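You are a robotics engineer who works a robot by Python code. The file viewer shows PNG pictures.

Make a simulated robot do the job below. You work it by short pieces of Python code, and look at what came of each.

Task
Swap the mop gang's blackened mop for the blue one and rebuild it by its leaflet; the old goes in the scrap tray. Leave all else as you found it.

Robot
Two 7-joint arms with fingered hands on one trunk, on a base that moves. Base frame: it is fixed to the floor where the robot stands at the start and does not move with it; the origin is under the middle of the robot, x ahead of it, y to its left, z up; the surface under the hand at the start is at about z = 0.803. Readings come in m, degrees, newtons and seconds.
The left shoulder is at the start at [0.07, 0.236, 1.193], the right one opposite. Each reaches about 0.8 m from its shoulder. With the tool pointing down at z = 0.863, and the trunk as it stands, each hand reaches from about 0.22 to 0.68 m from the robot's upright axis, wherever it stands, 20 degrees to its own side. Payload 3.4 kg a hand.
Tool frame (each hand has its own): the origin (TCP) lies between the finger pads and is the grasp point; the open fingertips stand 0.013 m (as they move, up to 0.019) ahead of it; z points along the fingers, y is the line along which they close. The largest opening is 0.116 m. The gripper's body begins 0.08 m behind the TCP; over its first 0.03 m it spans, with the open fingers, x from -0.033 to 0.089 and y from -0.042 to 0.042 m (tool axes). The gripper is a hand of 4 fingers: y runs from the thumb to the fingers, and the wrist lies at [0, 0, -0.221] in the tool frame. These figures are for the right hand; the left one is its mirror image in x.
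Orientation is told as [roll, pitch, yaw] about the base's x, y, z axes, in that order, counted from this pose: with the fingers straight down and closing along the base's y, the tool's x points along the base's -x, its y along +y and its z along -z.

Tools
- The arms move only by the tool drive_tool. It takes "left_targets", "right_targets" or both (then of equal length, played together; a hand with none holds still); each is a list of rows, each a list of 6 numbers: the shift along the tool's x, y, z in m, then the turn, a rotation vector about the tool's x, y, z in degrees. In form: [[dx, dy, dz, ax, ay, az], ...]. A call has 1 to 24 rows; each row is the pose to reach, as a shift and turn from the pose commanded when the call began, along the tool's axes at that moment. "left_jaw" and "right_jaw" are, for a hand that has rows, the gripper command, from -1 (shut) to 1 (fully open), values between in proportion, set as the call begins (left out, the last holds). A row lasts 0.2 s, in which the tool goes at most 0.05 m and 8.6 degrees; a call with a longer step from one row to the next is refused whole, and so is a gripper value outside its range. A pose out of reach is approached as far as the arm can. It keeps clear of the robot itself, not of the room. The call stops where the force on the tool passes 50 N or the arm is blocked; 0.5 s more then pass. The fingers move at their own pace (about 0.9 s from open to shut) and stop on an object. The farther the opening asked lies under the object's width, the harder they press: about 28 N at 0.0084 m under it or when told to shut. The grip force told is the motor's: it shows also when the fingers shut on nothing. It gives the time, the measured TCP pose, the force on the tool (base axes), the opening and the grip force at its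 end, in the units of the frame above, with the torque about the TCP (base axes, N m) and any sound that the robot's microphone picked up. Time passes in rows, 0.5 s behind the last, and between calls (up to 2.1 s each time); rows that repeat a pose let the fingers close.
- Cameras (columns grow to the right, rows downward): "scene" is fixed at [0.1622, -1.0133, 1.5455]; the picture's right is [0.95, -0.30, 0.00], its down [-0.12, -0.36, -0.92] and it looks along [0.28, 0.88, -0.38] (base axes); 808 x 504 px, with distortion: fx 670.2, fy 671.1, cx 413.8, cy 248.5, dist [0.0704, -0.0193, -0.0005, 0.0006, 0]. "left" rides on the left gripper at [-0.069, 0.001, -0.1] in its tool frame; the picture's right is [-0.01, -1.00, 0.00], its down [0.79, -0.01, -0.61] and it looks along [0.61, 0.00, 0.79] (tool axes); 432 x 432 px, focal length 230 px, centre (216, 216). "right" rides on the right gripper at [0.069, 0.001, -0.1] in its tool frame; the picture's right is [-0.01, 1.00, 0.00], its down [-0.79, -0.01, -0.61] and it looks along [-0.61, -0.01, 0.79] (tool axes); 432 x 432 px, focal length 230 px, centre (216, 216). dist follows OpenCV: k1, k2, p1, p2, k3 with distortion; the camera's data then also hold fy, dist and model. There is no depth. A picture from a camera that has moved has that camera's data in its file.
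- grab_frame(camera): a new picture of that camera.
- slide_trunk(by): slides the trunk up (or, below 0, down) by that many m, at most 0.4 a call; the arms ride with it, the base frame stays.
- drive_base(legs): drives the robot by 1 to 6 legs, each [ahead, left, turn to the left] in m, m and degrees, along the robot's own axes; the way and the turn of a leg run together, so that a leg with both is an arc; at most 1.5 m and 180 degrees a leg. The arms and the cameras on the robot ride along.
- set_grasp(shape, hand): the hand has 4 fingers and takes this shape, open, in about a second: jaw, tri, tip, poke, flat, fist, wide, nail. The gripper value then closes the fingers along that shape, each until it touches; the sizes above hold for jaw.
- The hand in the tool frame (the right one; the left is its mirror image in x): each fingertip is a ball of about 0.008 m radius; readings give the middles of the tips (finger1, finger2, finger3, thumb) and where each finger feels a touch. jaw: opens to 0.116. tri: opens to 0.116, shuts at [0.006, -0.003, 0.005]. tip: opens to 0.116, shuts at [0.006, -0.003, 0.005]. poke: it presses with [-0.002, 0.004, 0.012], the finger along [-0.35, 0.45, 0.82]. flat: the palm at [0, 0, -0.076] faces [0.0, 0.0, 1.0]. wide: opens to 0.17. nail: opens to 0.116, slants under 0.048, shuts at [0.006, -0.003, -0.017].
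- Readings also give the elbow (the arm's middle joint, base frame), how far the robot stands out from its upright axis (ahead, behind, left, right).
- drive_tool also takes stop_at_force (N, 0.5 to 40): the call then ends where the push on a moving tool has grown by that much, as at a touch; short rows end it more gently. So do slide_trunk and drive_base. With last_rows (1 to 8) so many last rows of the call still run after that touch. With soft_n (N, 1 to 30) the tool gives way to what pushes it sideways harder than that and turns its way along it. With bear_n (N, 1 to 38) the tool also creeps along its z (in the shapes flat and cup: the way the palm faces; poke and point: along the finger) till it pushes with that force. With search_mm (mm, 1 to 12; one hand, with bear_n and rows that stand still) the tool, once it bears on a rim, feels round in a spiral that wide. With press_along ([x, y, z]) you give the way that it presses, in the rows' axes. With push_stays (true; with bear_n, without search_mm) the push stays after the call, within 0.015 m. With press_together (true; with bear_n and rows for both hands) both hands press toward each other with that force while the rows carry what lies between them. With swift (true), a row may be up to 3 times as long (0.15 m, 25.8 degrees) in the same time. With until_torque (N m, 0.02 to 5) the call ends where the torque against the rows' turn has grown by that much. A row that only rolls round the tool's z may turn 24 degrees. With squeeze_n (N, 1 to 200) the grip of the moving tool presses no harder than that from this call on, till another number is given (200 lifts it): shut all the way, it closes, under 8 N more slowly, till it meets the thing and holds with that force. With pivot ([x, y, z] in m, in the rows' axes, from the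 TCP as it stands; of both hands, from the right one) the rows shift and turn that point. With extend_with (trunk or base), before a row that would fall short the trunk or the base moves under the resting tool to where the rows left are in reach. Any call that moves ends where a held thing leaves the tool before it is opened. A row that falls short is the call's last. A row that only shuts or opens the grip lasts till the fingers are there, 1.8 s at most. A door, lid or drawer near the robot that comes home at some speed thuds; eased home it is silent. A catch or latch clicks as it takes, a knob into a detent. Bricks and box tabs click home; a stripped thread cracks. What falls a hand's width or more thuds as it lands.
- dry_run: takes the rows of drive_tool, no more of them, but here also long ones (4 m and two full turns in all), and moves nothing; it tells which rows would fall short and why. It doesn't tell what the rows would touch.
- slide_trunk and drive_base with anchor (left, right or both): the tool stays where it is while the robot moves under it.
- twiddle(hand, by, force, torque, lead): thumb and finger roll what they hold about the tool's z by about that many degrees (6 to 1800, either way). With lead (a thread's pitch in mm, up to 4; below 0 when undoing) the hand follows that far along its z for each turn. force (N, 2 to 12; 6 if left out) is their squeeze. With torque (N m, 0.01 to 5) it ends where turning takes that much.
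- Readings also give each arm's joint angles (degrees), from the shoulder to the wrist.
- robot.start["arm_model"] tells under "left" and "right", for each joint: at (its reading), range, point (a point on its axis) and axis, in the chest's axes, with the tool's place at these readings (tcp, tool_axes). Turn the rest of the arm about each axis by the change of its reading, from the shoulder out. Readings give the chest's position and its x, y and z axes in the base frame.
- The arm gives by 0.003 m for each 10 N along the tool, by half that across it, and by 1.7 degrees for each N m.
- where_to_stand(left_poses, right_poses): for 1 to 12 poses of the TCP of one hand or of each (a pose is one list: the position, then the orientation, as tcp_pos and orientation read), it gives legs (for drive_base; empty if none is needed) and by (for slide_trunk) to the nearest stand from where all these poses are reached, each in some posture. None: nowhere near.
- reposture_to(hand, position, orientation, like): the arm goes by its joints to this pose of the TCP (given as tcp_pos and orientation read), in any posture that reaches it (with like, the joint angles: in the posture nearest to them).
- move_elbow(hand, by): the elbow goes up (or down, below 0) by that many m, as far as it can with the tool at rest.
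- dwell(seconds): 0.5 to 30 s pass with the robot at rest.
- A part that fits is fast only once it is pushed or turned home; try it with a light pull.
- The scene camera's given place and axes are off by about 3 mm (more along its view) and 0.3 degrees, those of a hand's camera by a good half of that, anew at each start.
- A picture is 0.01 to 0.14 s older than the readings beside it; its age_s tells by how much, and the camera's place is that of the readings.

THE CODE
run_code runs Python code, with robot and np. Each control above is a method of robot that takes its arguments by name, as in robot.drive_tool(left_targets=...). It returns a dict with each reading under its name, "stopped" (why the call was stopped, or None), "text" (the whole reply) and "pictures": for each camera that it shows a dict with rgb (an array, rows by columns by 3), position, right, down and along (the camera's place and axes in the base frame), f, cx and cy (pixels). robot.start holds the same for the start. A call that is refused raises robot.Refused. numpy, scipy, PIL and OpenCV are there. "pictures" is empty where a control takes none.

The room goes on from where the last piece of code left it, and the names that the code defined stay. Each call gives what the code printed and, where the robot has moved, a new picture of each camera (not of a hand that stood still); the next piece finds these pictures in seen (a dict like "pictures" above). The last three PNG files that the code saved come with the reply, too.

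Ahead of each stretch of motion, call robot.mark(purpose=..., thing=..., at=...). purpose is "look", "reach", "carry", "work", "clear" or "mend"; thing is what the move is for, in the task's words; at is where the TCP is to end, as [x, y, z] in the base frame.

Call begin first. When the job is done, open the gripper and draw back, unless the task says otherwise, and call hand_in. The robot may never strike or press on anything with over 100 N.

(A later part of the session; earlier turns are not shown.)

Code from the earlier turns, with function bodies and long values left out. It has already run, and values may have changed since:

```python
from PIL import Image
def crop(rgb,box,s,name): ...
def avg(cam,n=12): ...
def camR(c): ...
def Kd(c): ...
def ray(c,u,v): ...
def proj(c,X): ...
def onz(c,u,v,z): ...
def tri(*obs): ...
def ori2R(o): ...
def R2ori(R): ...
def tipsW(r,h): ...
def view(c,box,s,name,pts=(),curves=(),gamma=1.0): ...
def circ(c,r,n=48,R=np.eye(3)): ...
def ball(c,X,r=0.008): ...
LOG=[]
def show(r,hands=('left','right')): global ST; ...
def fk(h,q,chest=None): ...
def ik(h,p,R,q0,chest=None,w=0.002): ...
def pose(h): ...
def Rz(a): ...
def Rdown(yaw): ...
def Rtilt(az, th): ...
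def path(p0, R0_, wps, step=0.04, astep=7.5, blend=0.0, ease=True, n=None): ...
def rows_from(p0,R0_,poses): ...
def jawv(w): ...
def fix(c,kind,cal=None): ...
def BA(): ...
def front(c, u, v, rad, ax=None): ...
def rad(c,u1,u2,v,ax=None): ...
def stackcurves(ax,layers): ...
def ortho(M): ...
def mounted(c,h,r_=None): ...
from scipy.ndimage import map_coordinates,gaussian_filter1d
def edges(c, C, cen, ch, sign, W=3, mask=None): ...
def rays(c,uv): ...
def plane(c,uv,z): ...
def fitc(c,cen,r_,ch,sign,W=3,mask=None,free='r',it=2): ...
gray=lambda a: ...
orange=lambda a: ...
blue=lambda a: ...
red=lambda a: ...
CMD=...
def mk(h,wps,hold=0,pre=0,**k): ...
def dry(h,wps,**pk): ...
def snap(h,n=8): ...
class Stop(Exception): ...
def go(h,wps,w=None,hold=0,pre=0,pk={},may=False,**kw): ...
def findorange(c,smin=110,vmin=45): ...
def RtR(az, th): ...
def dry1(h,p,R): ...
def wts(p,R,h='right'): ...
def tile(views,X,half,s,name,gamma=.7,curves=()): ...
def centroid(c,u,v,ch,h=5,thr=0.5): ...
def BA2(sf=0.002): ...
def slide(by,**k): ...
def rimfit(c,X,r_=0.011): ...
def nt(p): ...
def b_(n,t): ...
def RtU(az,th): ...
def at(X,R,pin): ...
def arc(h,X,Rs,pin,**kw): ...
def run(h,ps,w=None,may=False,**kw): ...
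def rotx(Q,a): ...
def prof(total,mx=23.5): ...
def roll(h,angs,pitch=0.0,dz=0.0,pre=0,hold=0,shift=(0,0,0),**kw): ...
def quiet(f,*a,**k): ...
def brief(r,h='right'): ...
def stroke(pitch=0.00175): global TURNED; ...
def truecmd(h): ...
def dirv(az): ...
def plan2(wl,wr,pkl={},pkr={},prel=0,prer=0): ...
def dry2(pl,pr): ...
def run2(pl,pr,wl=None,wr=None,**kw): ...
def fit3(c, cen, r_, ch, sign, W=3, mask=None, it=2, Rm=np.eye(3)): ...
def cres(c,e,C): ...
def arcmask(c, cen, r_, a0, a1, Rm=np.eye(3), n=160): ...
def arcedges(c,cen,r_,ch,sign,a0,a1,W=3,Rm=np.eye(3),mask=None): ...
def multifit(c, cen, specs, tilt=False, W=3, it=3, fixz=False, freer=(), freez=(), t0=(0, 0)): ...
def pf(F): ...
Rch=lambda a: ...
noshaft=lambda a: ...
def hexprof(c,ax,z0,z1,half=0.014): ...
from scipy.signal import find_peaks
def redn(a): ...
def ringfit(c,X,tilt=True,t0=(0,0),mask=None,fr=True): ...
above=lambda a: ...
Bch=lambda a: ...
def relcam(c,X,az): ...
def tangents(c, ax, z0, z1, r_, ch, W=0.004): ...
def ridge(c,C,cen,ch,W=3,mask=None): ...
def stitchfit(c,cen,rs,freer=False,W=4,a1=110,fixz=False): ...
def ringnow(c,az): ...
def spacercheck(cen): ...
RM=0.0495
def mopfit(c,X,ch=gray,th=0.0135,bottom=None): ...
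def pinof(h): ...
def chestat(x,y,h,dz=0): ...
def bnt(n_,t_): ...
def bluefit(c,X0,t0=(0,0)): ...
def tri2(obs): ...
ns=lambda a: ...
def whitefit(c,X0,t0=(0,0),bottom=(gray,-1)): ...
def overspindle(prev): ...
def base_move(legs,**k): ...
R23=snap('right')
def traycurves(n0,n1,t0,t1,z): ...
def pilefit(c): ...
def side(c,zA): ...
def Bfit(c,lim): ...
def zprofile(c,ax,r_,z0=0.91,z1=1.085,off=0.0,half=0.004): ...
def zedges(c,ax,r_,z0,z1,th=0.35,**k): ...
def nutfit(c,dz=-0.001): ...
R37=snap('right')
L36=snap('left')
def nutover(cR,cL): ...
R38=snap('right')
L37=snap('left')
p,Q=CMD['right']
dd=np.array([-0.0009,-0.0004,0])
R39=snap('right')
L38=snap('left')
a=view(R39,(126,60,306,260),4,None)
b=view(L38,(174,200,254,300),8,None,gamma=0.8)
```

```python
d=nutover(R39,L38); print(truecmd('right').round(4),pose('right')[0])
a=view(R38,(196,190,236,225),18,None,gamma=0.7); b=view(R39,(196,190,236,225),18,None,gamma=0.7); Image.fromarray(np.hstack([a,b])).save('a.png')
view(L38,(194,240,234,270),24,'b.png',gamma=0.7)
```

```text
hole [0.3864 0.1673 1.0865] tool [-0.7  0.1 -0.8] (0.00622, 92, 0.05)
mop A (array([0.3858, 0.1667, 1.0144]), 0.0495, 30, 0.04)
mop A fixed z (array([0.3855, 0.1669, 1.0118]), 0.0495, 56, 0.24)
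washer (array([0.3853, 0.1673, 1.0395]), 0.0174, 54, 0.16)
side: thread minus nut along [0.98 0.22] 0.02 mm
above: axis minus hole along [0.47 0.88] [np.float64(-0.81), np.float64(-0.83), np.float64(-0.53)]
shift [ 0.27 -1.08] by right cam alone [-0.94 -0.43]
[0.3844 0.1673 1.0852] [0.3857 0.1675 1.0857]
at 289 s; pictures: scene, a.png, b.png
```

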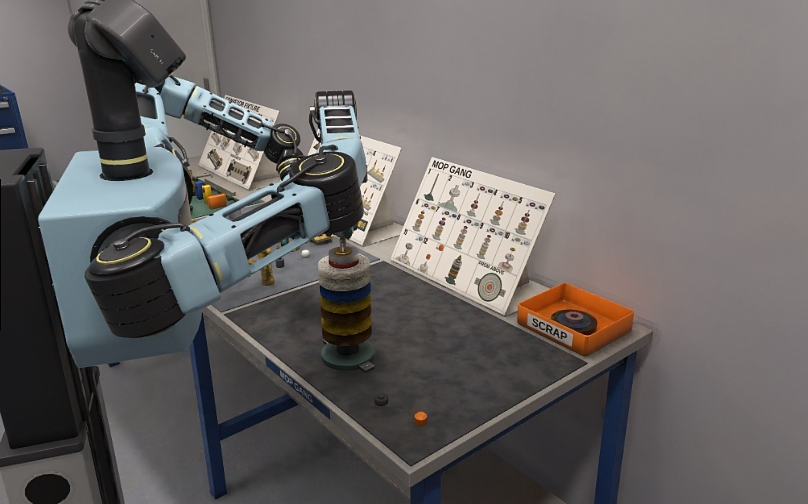

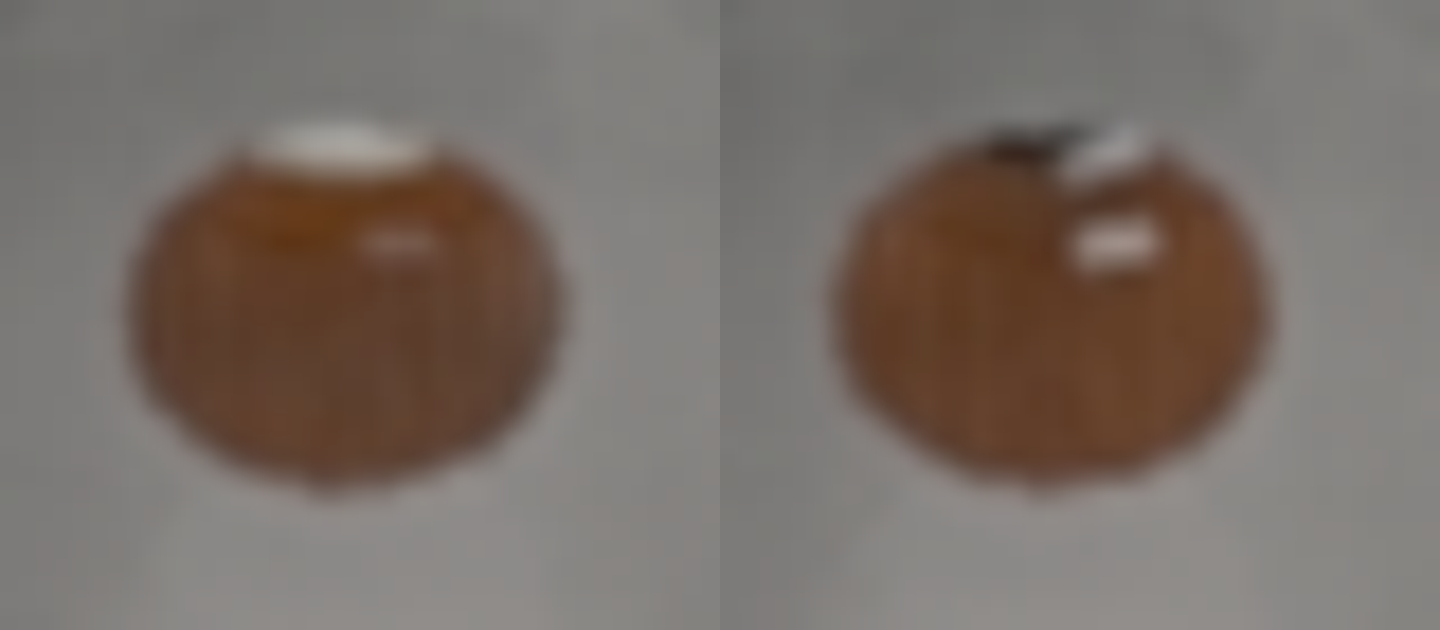

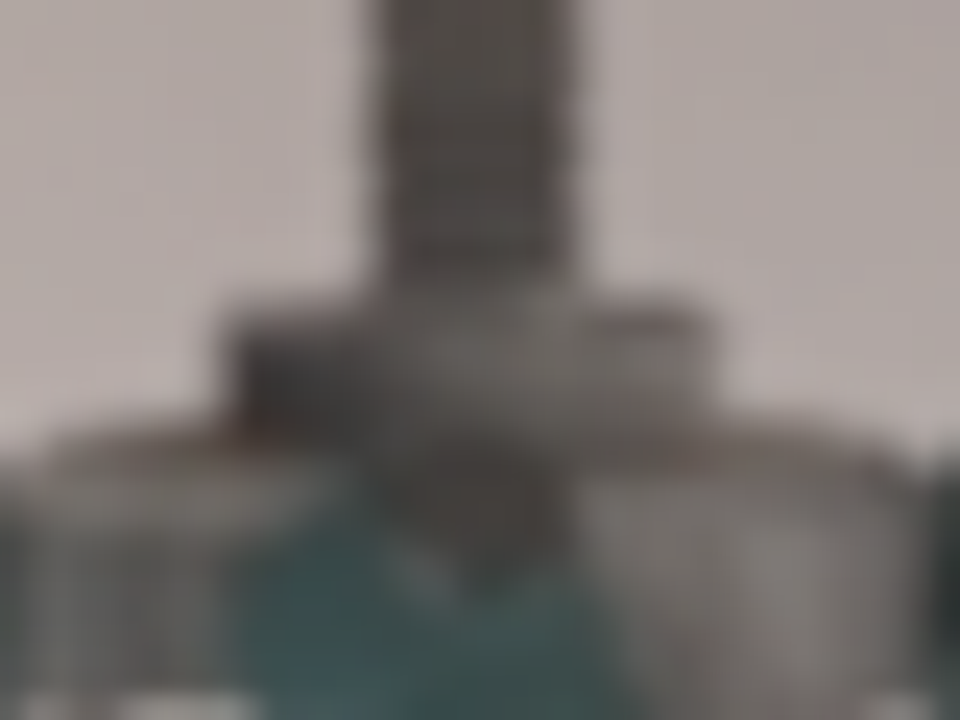

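```python
p,Q=CMD['right']; dd=np.array([0.0001,-0.0014,0])
r=run('right',[(p+dd+[0,0,-z],Q) for z in (0.0,0.001,0.0025,0.005,0.01,0.016,0.021,0.025,0.028)],may=True,stop_at_force=8)
R40=snap('right'); L39=snap('left')
a=view(R40,(126,60,306,260),4,None); b=view(L39,(174,200,254,300),8,None,gamma=0.8)
Image.fromarray(np.hstack([a,b])).save('a.png')
```

```text
9 rows
t 292.0 stopped: stopped in row 9 (right hand): the force on the tool changed by as much as was asked; the commanded pose now lies on the row's line, as far along as the tool got
right {'tcp_pos': [0.3848, 0.1662, 1.0628], 'orientation': [0.0, -0.1, -28.3], 'force': [1.2, -2.3, 0.0], 'ft_torque': [0.0, 0.02, 0.02], 'width': 0.025, 'gripper_force': 28.3, 'shape': 'tip', 'fingertips': [[0.0191, 0.0179, 0.0042], [-0.0191, 0.0186, 0.0032], [-0.0192, -0.0189, 0.0039], [0.0195, -0.018, 0.0038]], 'touch': [[0.0163, 0.0151, 0.0038], [-0.015, 0.0154, 0.003], [-0.0155, -0.0156, 0.0039], [0.0156, -0.0148, 0.0046]], 'joint angles': [99.7, -17.8, -83.2, 63.5, -83.5, 97.3, -159.4], 'elbow': [0.3165, -0.13, 1.2429]}
{"right joints allow a turn about the tool's z of": [330.0, -10.0], 'trunk travel left (down, up)': [-0.703, 0.237], 'robot x, y, heading': [0.0006, -0.0008, 0.2], 'chest position': [0.0, -0.0033, 1.1954], 'stopped in row 9 (right hand)': "the force on the tool changed by as much as was asked; the commanded pose now lies on the row's line, as far along as the tool got"}
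  off command, mm [-1.   0.1  5.1]
right noise 4.3961965686941875
left noise 3.3891751046264313
at 292 s; pictures: scene, right, a.png
```

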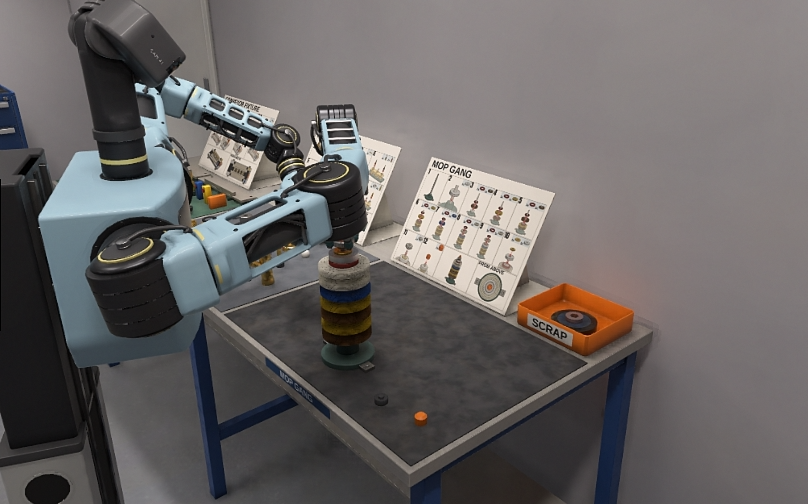

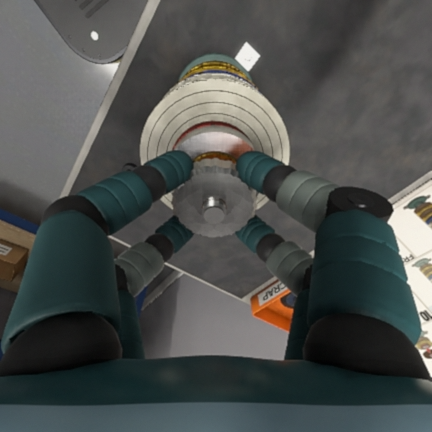

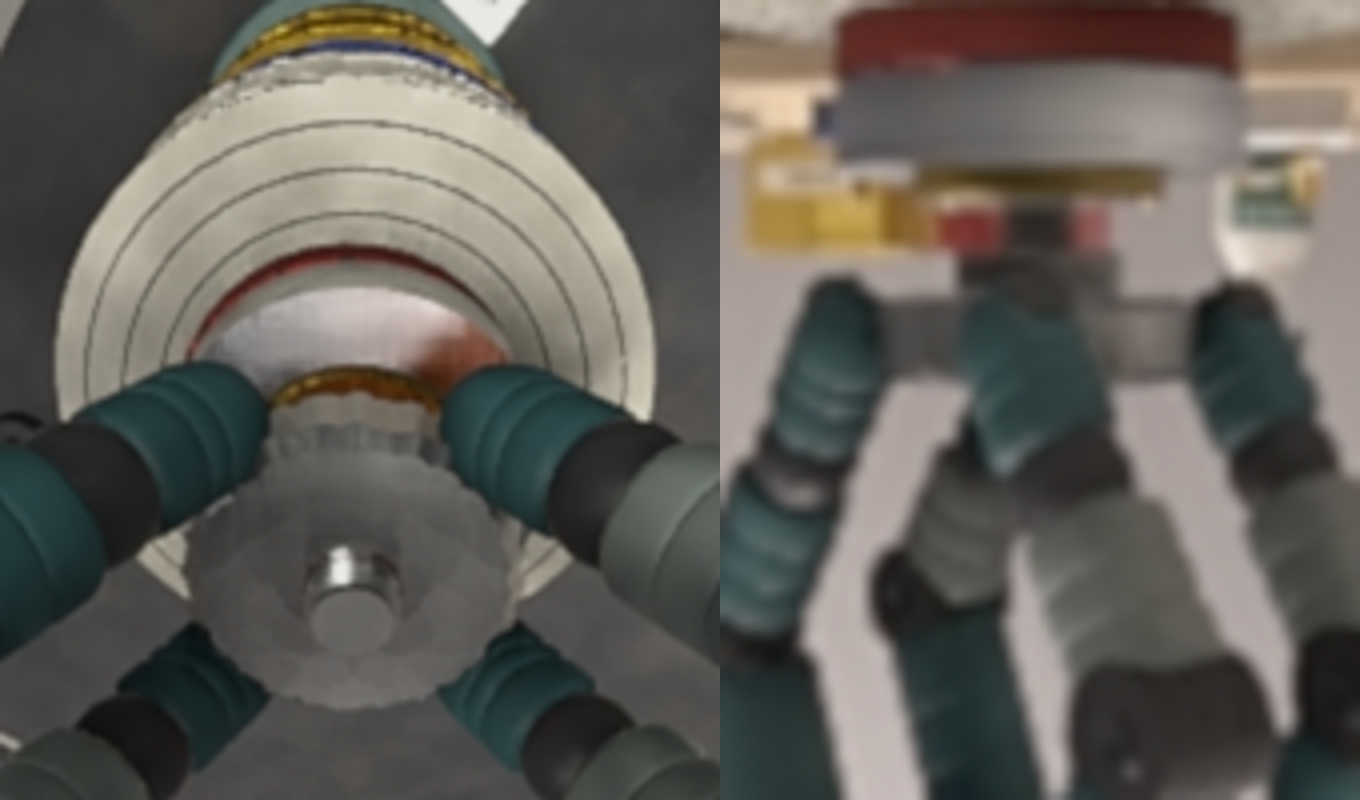

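```python
robot.mark(purpose='work',thing='knurled nut: screw it down',at=[0.385,0.165,1.055])
p,Q=CMD['right']; t=truecmd('right'); print(t.round(4)); CMD['right']=(t,Rdown(331.8))
an=prof(-315)
rows=[[0,0,0.0008,0,0,0]]+[[*map(float,CMD['right'][1].T@np.array([0,-0.0005,0])*min(1,-a/60)+[0,0,0.0008-0.00175*a/360]),0,0,float(-a)] for a in an]
r=robot.drive_tool(right_targets=rows,until_torque=0.4); show(r,('right',))
CMD['right']=(truecmd('right'),Rdown(331.8-315)) if r['stopped'] is None else pose('right')
def nutgap(name='a.png'):
    c=snap('left'); ax=[0.3850,0.1645]
    zs,P=zprofile(c,ax,0.0101,1.03,1.075,off=0.009,half=0.001); g=gaussian_filter1d(P.mean(1),4,order=1); pk=find_peaks(abs(g),height=0.5,distance=8)[0]; print([(round(float(zs[i]),4),round(float(g[i]),1)) for i in pk])
    view(c,(174,210,254,275),12,name,gamma=0.8); return c
L40=nutgap()
```

```text
[0.3844 0.1661 1.061 ]
t 295.8 stopped: None
right {'tcp_pos': [0.3856, 0.1655, 1.0613], 'orientation': [-0.1, -0.2, 17.0], 'force': [0.8, -1.2, 2.2], 'ft_torque': [-0.11, 0.03, 0.03], 'width': 0.025, 'gripper_force': 28.1, 'shape': 'tip', 'fingertips': [[0.0191, 0.0179, 0.0042], [-0.0194, 0.0178, 0.0028], [-0.0192, -0.0189, 0.0039], [0.0195, -0.018, 0.0038]], 'touch': [[0.0164, 0.0143, 0.0038], [-0.015, 0.0158, 0.0027], [-0.0158, -0.0158, 0.0042], [0.0162, -0.0152, 0.0038]], 'joint angles': [111.7, -17.9, -97.2, 63.8, -65.6, 87.1, 152.7], 'elbow': [0.3, -0.1312, 1.2845]}
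{"right joints allow a turn about the tool's z of": [20.0, -320.0], 'trunk travel left (down, up)': [-0.703, 0.237], 'robot x, y, heading': [0.0006, -0.0007, 0.2], 'chest position': [-0.0001, -0.0032, 1.1955]}
left noise 3.16273637455103
[(1.0339, -2.8), (1.0383, 2.3), (1.0447, -1.2), (1.0479, -0.5), (1.0603, 4.7), (1.0632, -1.2), (1.0708, 0.7), (1.0734, -0.8)]
at 296 s; pictures: scene, right, a.png
```

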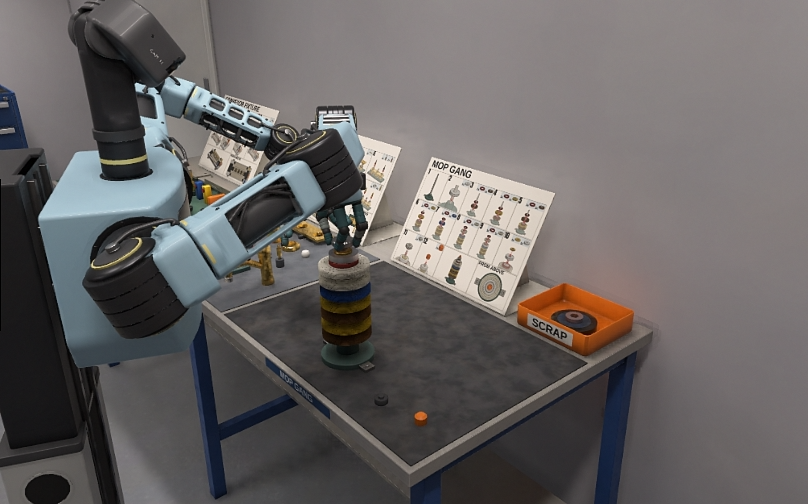

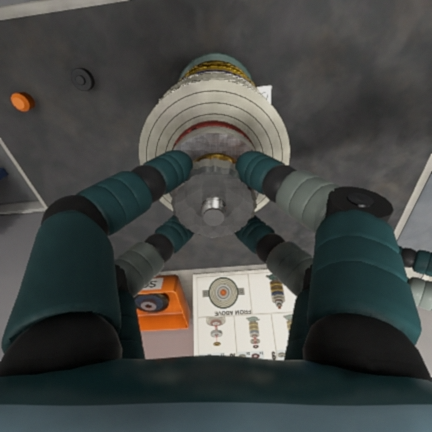

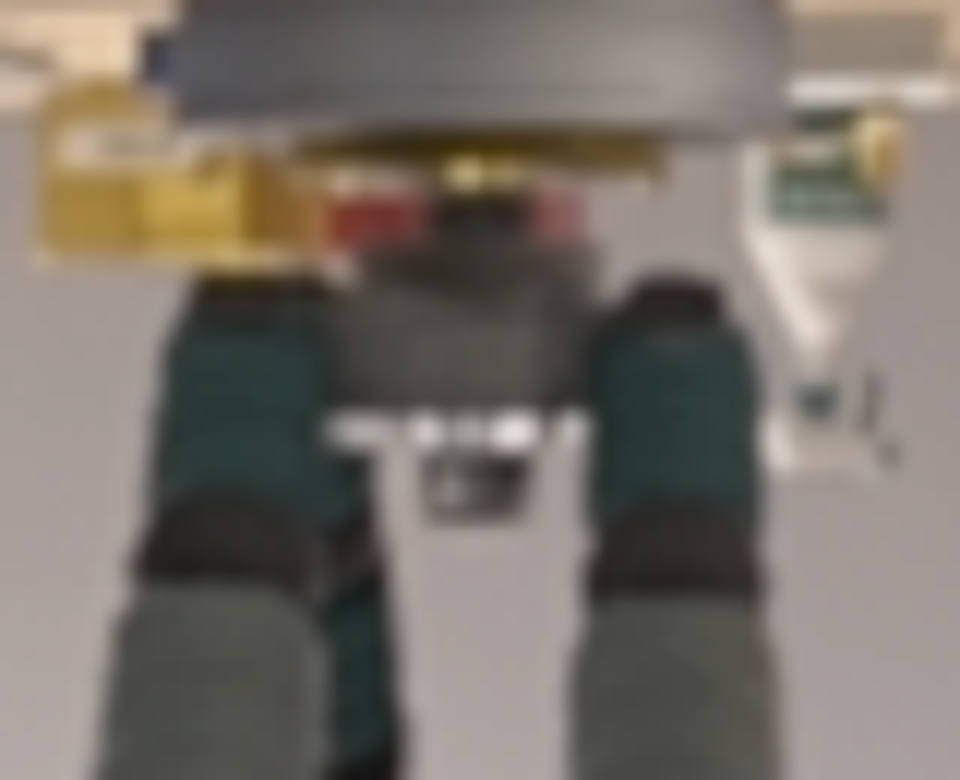

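```python
def stroke(tq=0.3,total=315,dz=0.0):
    r=quiet(roll,'right',prof(total),dz=dz,pre=1,w=0.040); brief(r)
    r=quiet(roll,'right',prof(-total),pitch=0.00175,pre=3,w=0,may=True,until_torque=tq); brief(r); print('   yaw',r['right_orientation'][2]%360,'torque',r['right_ft_torque'])
    return r
r=stroke(dz=0.0005)
L41=nutgap()
if r['stopped'] is None:
    r=stroke(); L42=nutgap('b.png')
```

```text
300.3 [0.3846, 0.1666, 1.0589] F [0.5, 0.6, 0.9] Tz 0.0 w 0.0419 0.0 None None
305.1 [0.3839, 0.1651, 1.0572] F [-2.7, -1.1, -0.4] Tz 0.05 w 0.0256 28.1 None None
   yaw 17.0 torque [0.06, -0.1, 0.05]
left noise 1.7550132993051835
[(1.0344, -3.0), (1.0392, 2.7), (1.0431, -1.9), (1.0493, -1.5), (1.0741, 1.2)]
309.5 [0.3843, 0.1655, 1.0586] F [-0.5, -0.7, 0.0] Tz 0.0 w 0.04 0.1 None None
314.9 [0.3829, 0.1655, 1.0542] F [-4.4, -3.8, -0.1] Tz -0.02 w 0.0237 28.5 None None
   yaw 17.0 torque [-0.03, -0.05, -0.02]
left noise 4.352295170740633
[(1.0346, -3.3), (1.0391, 2.7), (1.0423, -2.3), (1.0476, -1.3), (1.0688, -0.8), (1.0724, 1.2)]
at 315 s; pictures: scene, right, a.png, b.png
```

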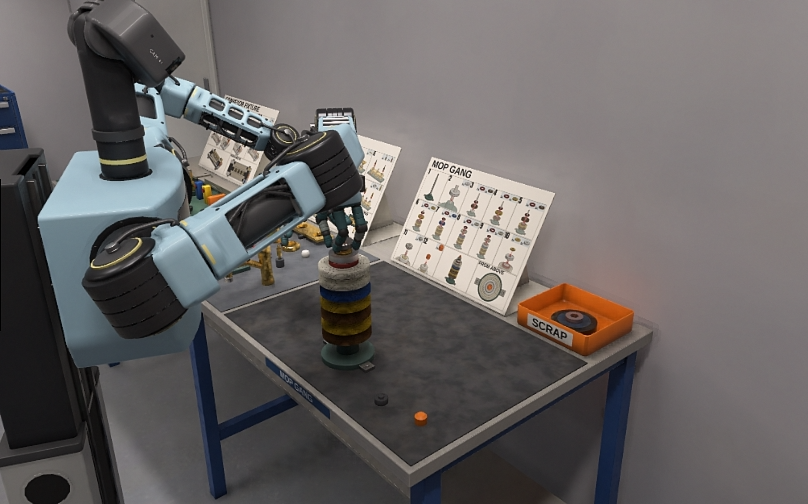

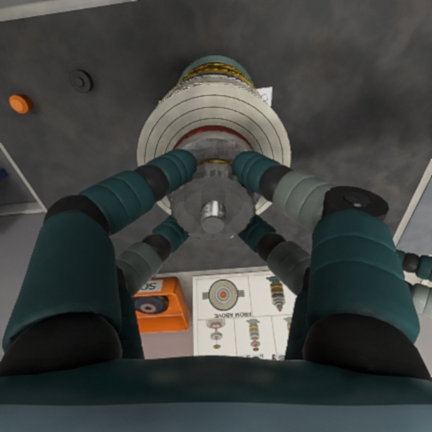

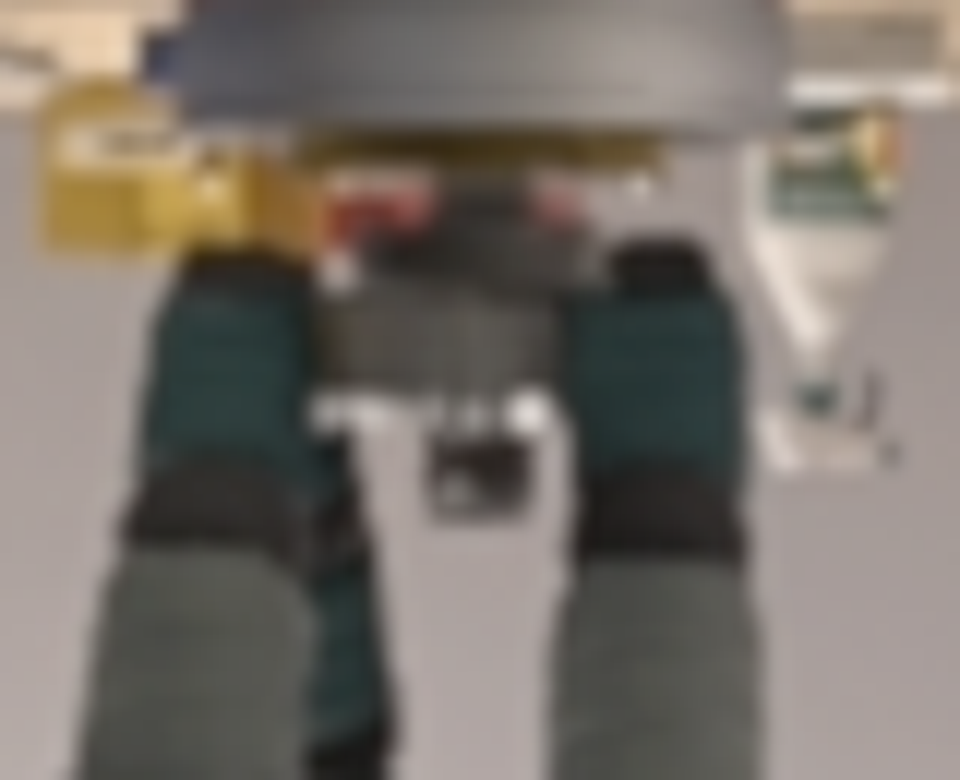

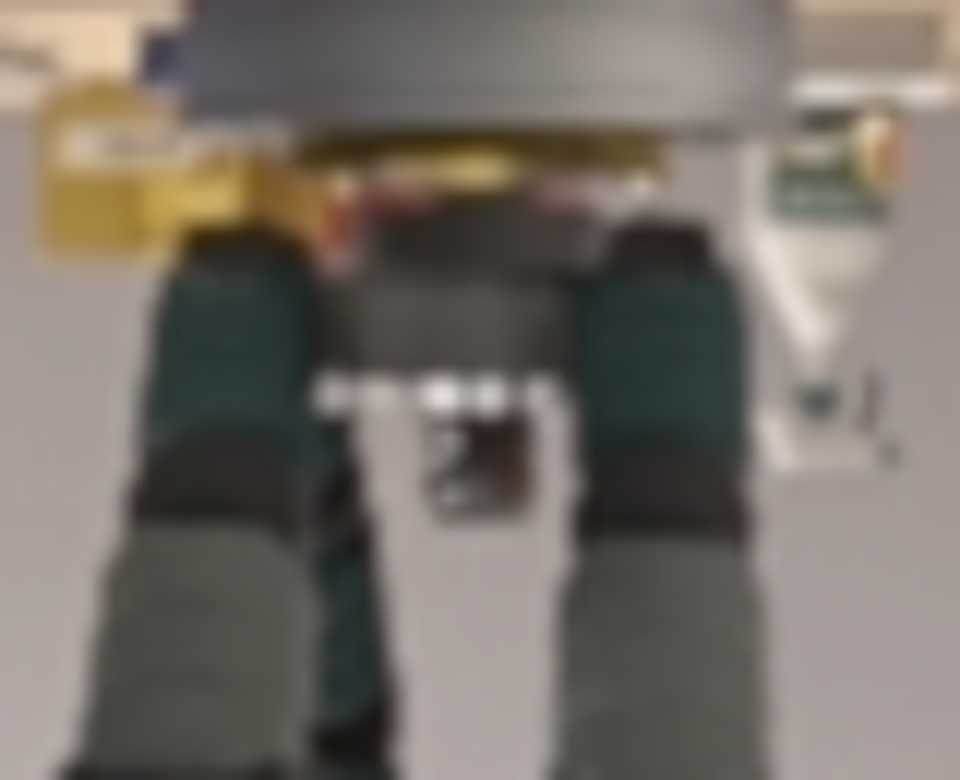

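```python
for r in LOG:
    if 'right_tcp_pos' in r and 66<r['clock']<89:
        print(r['clock'],r['right_tcp_pos'],round(r['right_orientation'][2]%360),'F',r['right_force'],'T',r['right_ft_torque'],'w',r['right_width'],r['right_gripper_force'],r['right_shape'],r.get('heard'),(r['stopped'] or '')[:120])
S2=fix(avg('scene',12),'scene'); view(S2,(388,150,564,320),8,'a.png')
view(R23,(296,10,432,270),5,'b.png')
```

```text
66.9 [0.4609, -0.094, 0.8316] 278 F [0.3, 0.4, 0.4] T [0.01, -0.01, 0.03] w 0.0651 0.0 tip None 
71.7 [0.4607, -0.095, 1.1778] 278 F [-0.9, 0.0, 0.1] T [0.0, -0.05, 0.02] w 0.0655 0.1 tip None 
76.2 [0.3876, 0.1652, 1.098] 170 F [0.1, -0.5, -0.5] T [-0.05, 0.01, 0.0] w 0.0574 0.0 tip None 
77.5 [0.3859, 0.1643, 1.0567] 170 F [0.7, -0.6, 0.6] T [0.02, -0.04, -0.02] w 0.0574 0.0 tip None 
79.8 [0.3844, 0.1649, 1.0565] 170 F [0.5, 1.3, -1.2] T [-0.01, 0.05, -0.03] w 0.0255 28.4 tip None 
82.6 [0.3885, 0.1652, 1.058] 332 F [5.2, -0.1, -0.4] T [0.01, -0.01, -0.05] w 0.0254 28.3 tip None 
88.3 [0.3856, 0.1655, 1.06] 37 F [0.3, -0.6, 0.2] T [0.0, 0.02, 0.0] w 0.0408 0.1 tip None 
scene noise 0.7161228002330813
at 315 s; pictures: a.png, b.png
```

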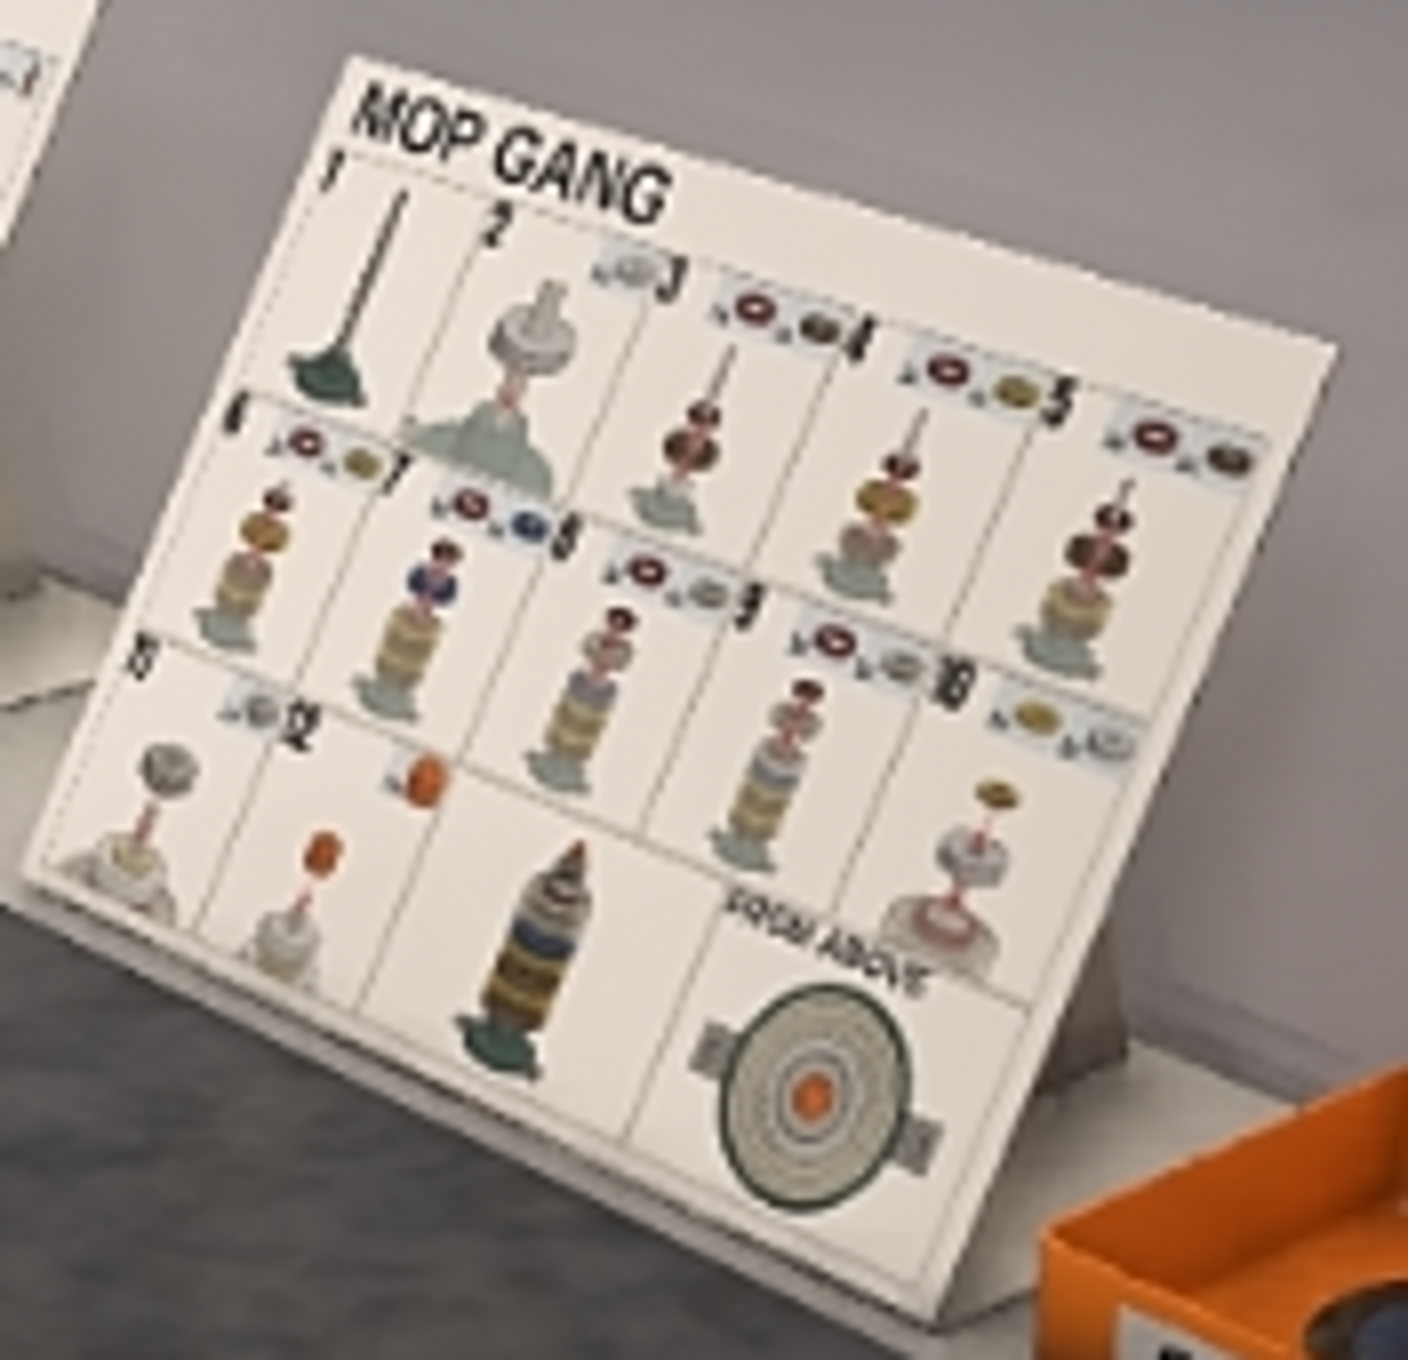

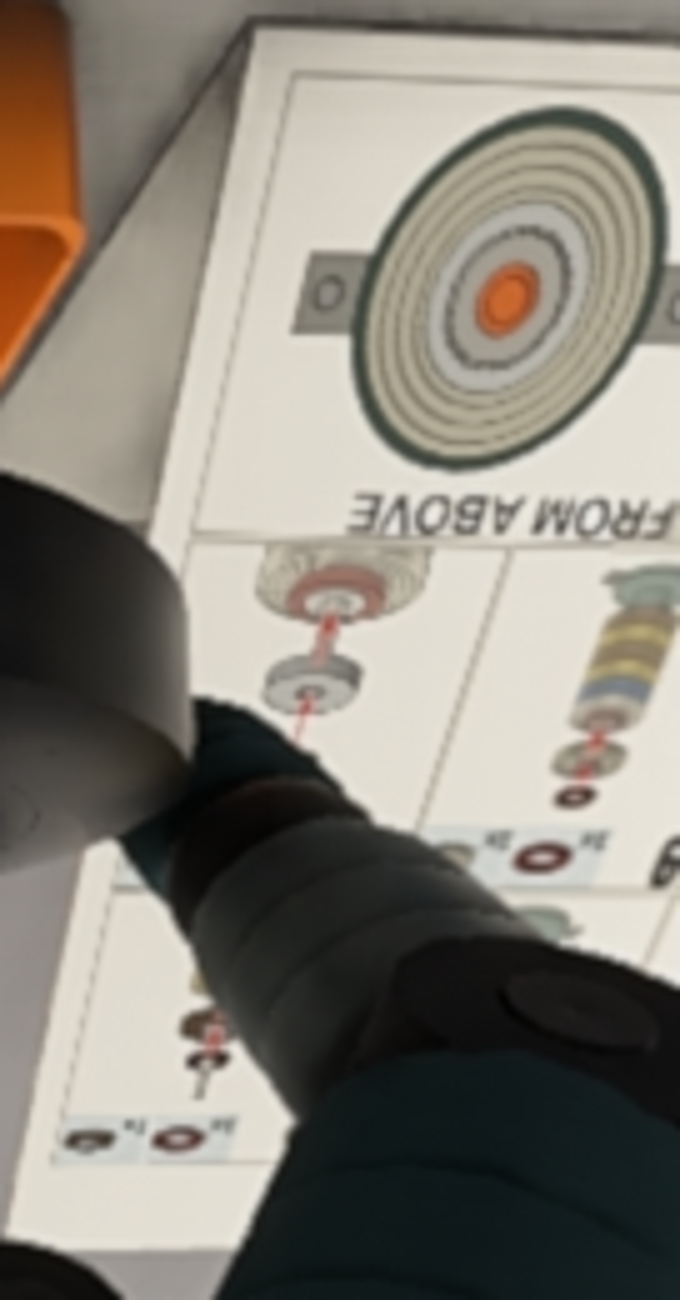

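```python
r=quiet(roll,'right',prof(315),dz=0.0005,pre=1,w=0.040,shift=(0.001,-0.0008,0)); brief(r)
r=quiet(roll,'right',prof(-315),pitch=0.00175,pre=3,w=0,may=True,until_torque=0.3); brief(r); print('   yaw',r['right_orientation'][2]%360,'torque',r['right_ft_torque'])
L43=nutgap()
```

```text
320.1 [0.3855, 0.1644, 1.0569] F [0.6, 0.1, -0.4] Tz -0.02 w 0.0414 0.2 None None
324.8 [0.3851, 0.1637, 1.0549] F [-0.8, -2.2, 0.9] Tz -0.02 w 0.0255 27.7 None None
   yaw 16.7 torque [0.01, -0.04, -0.02]
left noise 4.1640333671033245
[(1.0348, -2.9), (1.0387, 2.0), (1.0416, -1.4), (1.0463, -1.6), (1.0571, 2.2), (1.0614, -0.5), (1.0655, 0.7), (1.069, -1.5), (1.0722, 1.3), (1.0743, -0.7)]
at 325 s; pictures: scene, a.png
```

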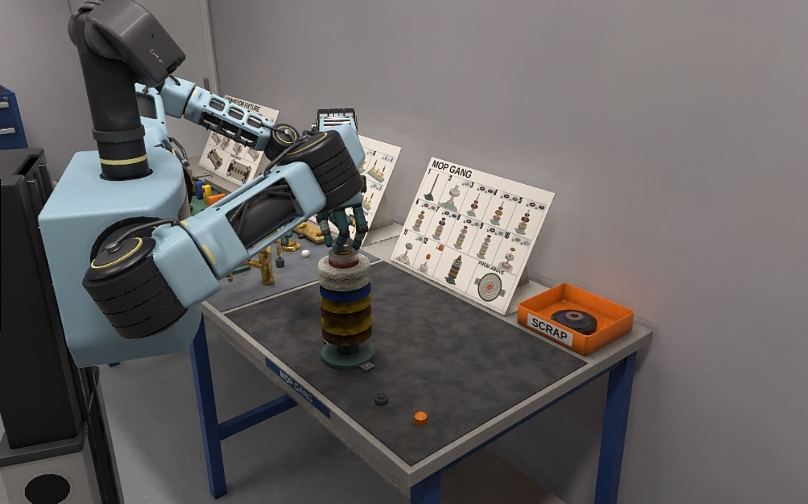

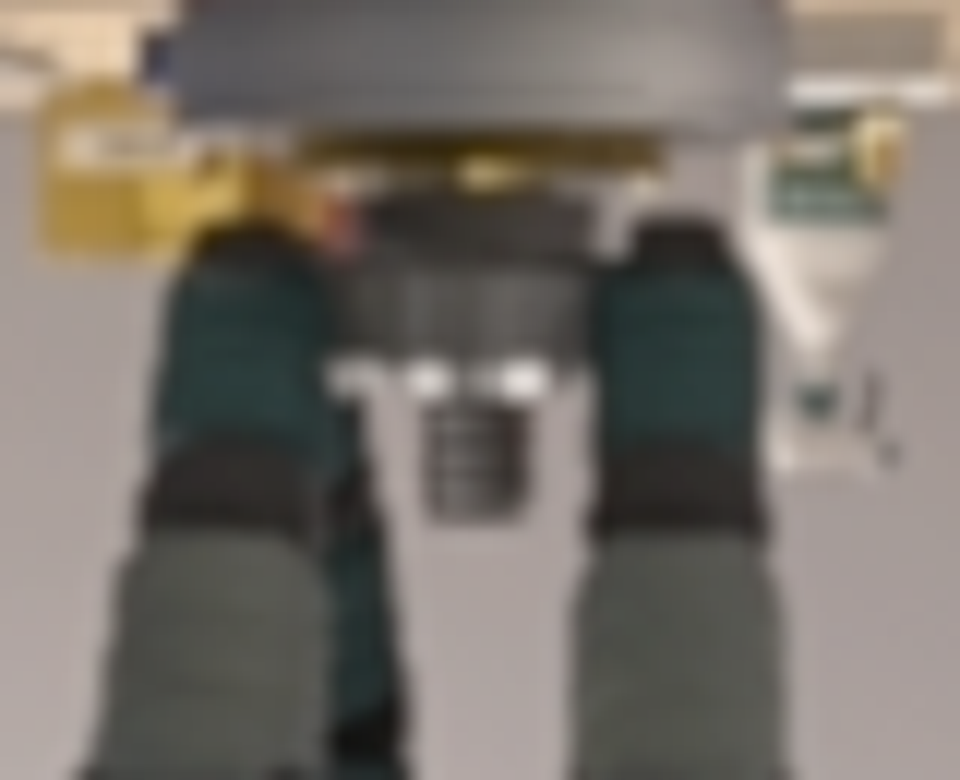

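```python
r=quiet(roll,'right',prof(315),dz=0.0008,pre=1,w=0.040); brief(r)
r=quiet(roll,'right',list(np.linspace(-15,-315,21)),pitch=0.00175,pre=3,w=0,may=True,until_torque=0.3); brief(r); print('   yaw',r['right_orientation'][2]%360,'torque',r['right_ft_torque']); print(r['text'][-600:])
L44=nutgap()
```

```text
329.4 [0.3852, 0.1638, 1.0567] F [-0.5, -0.1, -0.5] Tz 0.01 w 0.0402 0.1 None None
335.7 [0.3857, 0.1657, 1.0536] F [-0.4, -1.5, -0.6] Tz 0.1 w 0.0252 28.0 None stopped in row 24 (right hand): the torque grew by the amount asked; the commanded pose is now the measured one
   yaw 28.7 torque [0.03, 0.0, 0.1]
, 0.0039], [-0.0159, -0.0164, 0.0046], [0.0162, -0.0133, 0.0034]]
right_joint angles: [110.5, -17.6, -96.9, 64.4, -66.9, 87.0, 141.5]
right_elbow: [0.3055, -0.1328, 1.2806]
right joints allow a turn about the tool's z of: [30.0, -310.0]
trunk travel left (down, up): [-0.702, 0.238]
robot x, y, heading: [0.0006, -0.0008, 0.2]
stands out: [0.441, 0.263, 0.55, 0.3]
chest position: [0.0002, -0.003, 1.1948]
chest axes: [[1.0, -0.0012, -0.0021], [0.0012, 1.0, -0.002], [0.0021, 0.002, 1.0]]
stopped in row 24 (right hand): the torque grew by the amount asked; the commanded pose is now the measured one
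left noise 2.460060583588838
[(1.0343, -3.0), (1.0386, 1.2), (1.0411, -1.5), (1.07, 1.5)]
at 336 s; pictures: scene, right, a.png
```

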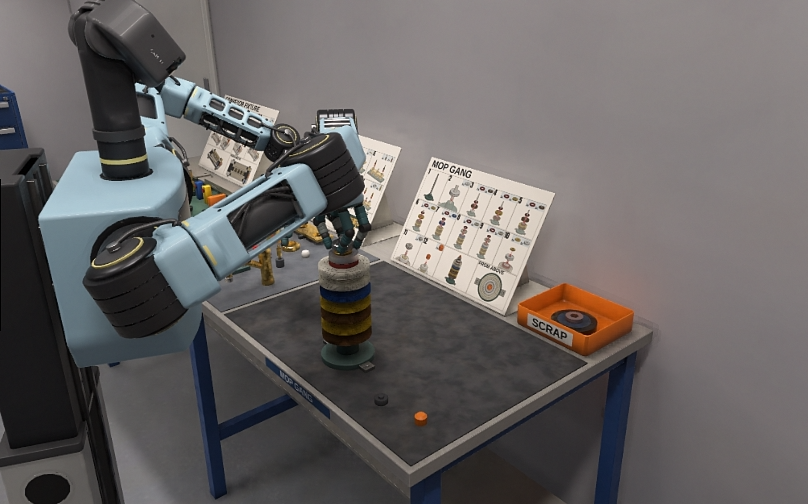

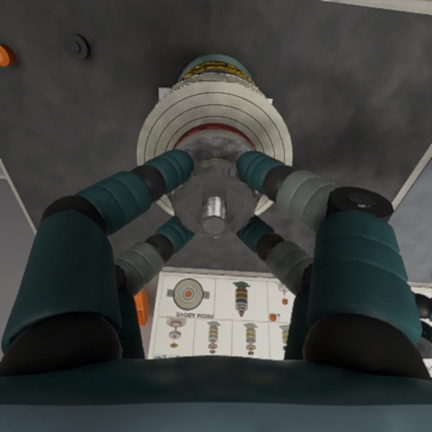

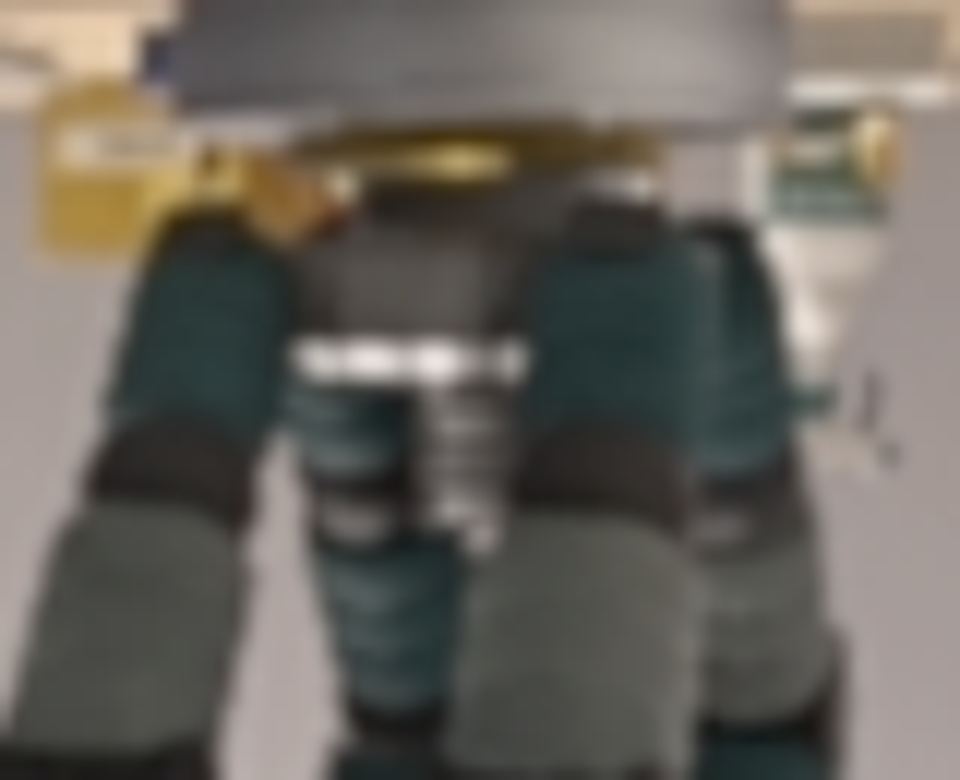

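```python
R41=snap('right'); CMD['right']=(truecmd('right'),pose('right')[1])
r=roll('right',list(np.linspace(-2.5,-20,8)),pitch=0.00175,may=True,until_torque=0.35)
R42=snap('right')
a=view(R41,(156,130,276,260),6,None,gamma=0.7); b=view(R42,(156,130,276,260),6,None,gamma=0.7); Image.fromarray(np.hstack([a,b])).save('a.png')
```

```text
right noise 3.4807468158188244
t 336.8 stopped: stopped in row 3 (right hand): the torque grew by the amount asked; the commanded pose is now the measured one
right {'tcp_pos': [0.3857, 0.1656, 1.0536], 'orientation': [-0.3, -0.1, 27.0], 'force': [0.9, 1.4, -0.3], 'ft_torque': [0.01, -0.01, 0.39], 'width': 0.0254, 'gripper_force': 27.9, 'shape': 'tip', 'fingertips': [[0.0189, 0.0179, 0.0038], [-0.0195, 0.0189, 0.0034], [-0.0192, -0.0189, 0.0041], [0.0186, -0.0179, 0.0033]], 'touch': [[0.0155, 0.0153, 0.0041], [-0.0147, 0.0156, 0.0036], [-0.0157, -0.0168, 0.0039], [0.0164, -0.0141, 0.003]], 'joint angles': [110.6, -17.5, -97.0, 64.6, -66.7, 86.9, 143.1], 'elbow': [0.3055, -0.1328, 1.2806]}
{"right joints allow a turn about the tool's z of": [30.0, -310.0], 'trunk travel left (down, up)': [-0.702, 0.238], 'robot x, y, heading': [0.0006, -0.0008, 0.2], 'chest position': [0.0005, -0.0024, 1.1948], 'stopped in row 3 (right hand)': 'the torque grew by the amount asked; the commanded pose is now the measured one'}
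right noise 3.969296180820534
at 337 s; pictures: scene, a.png
```

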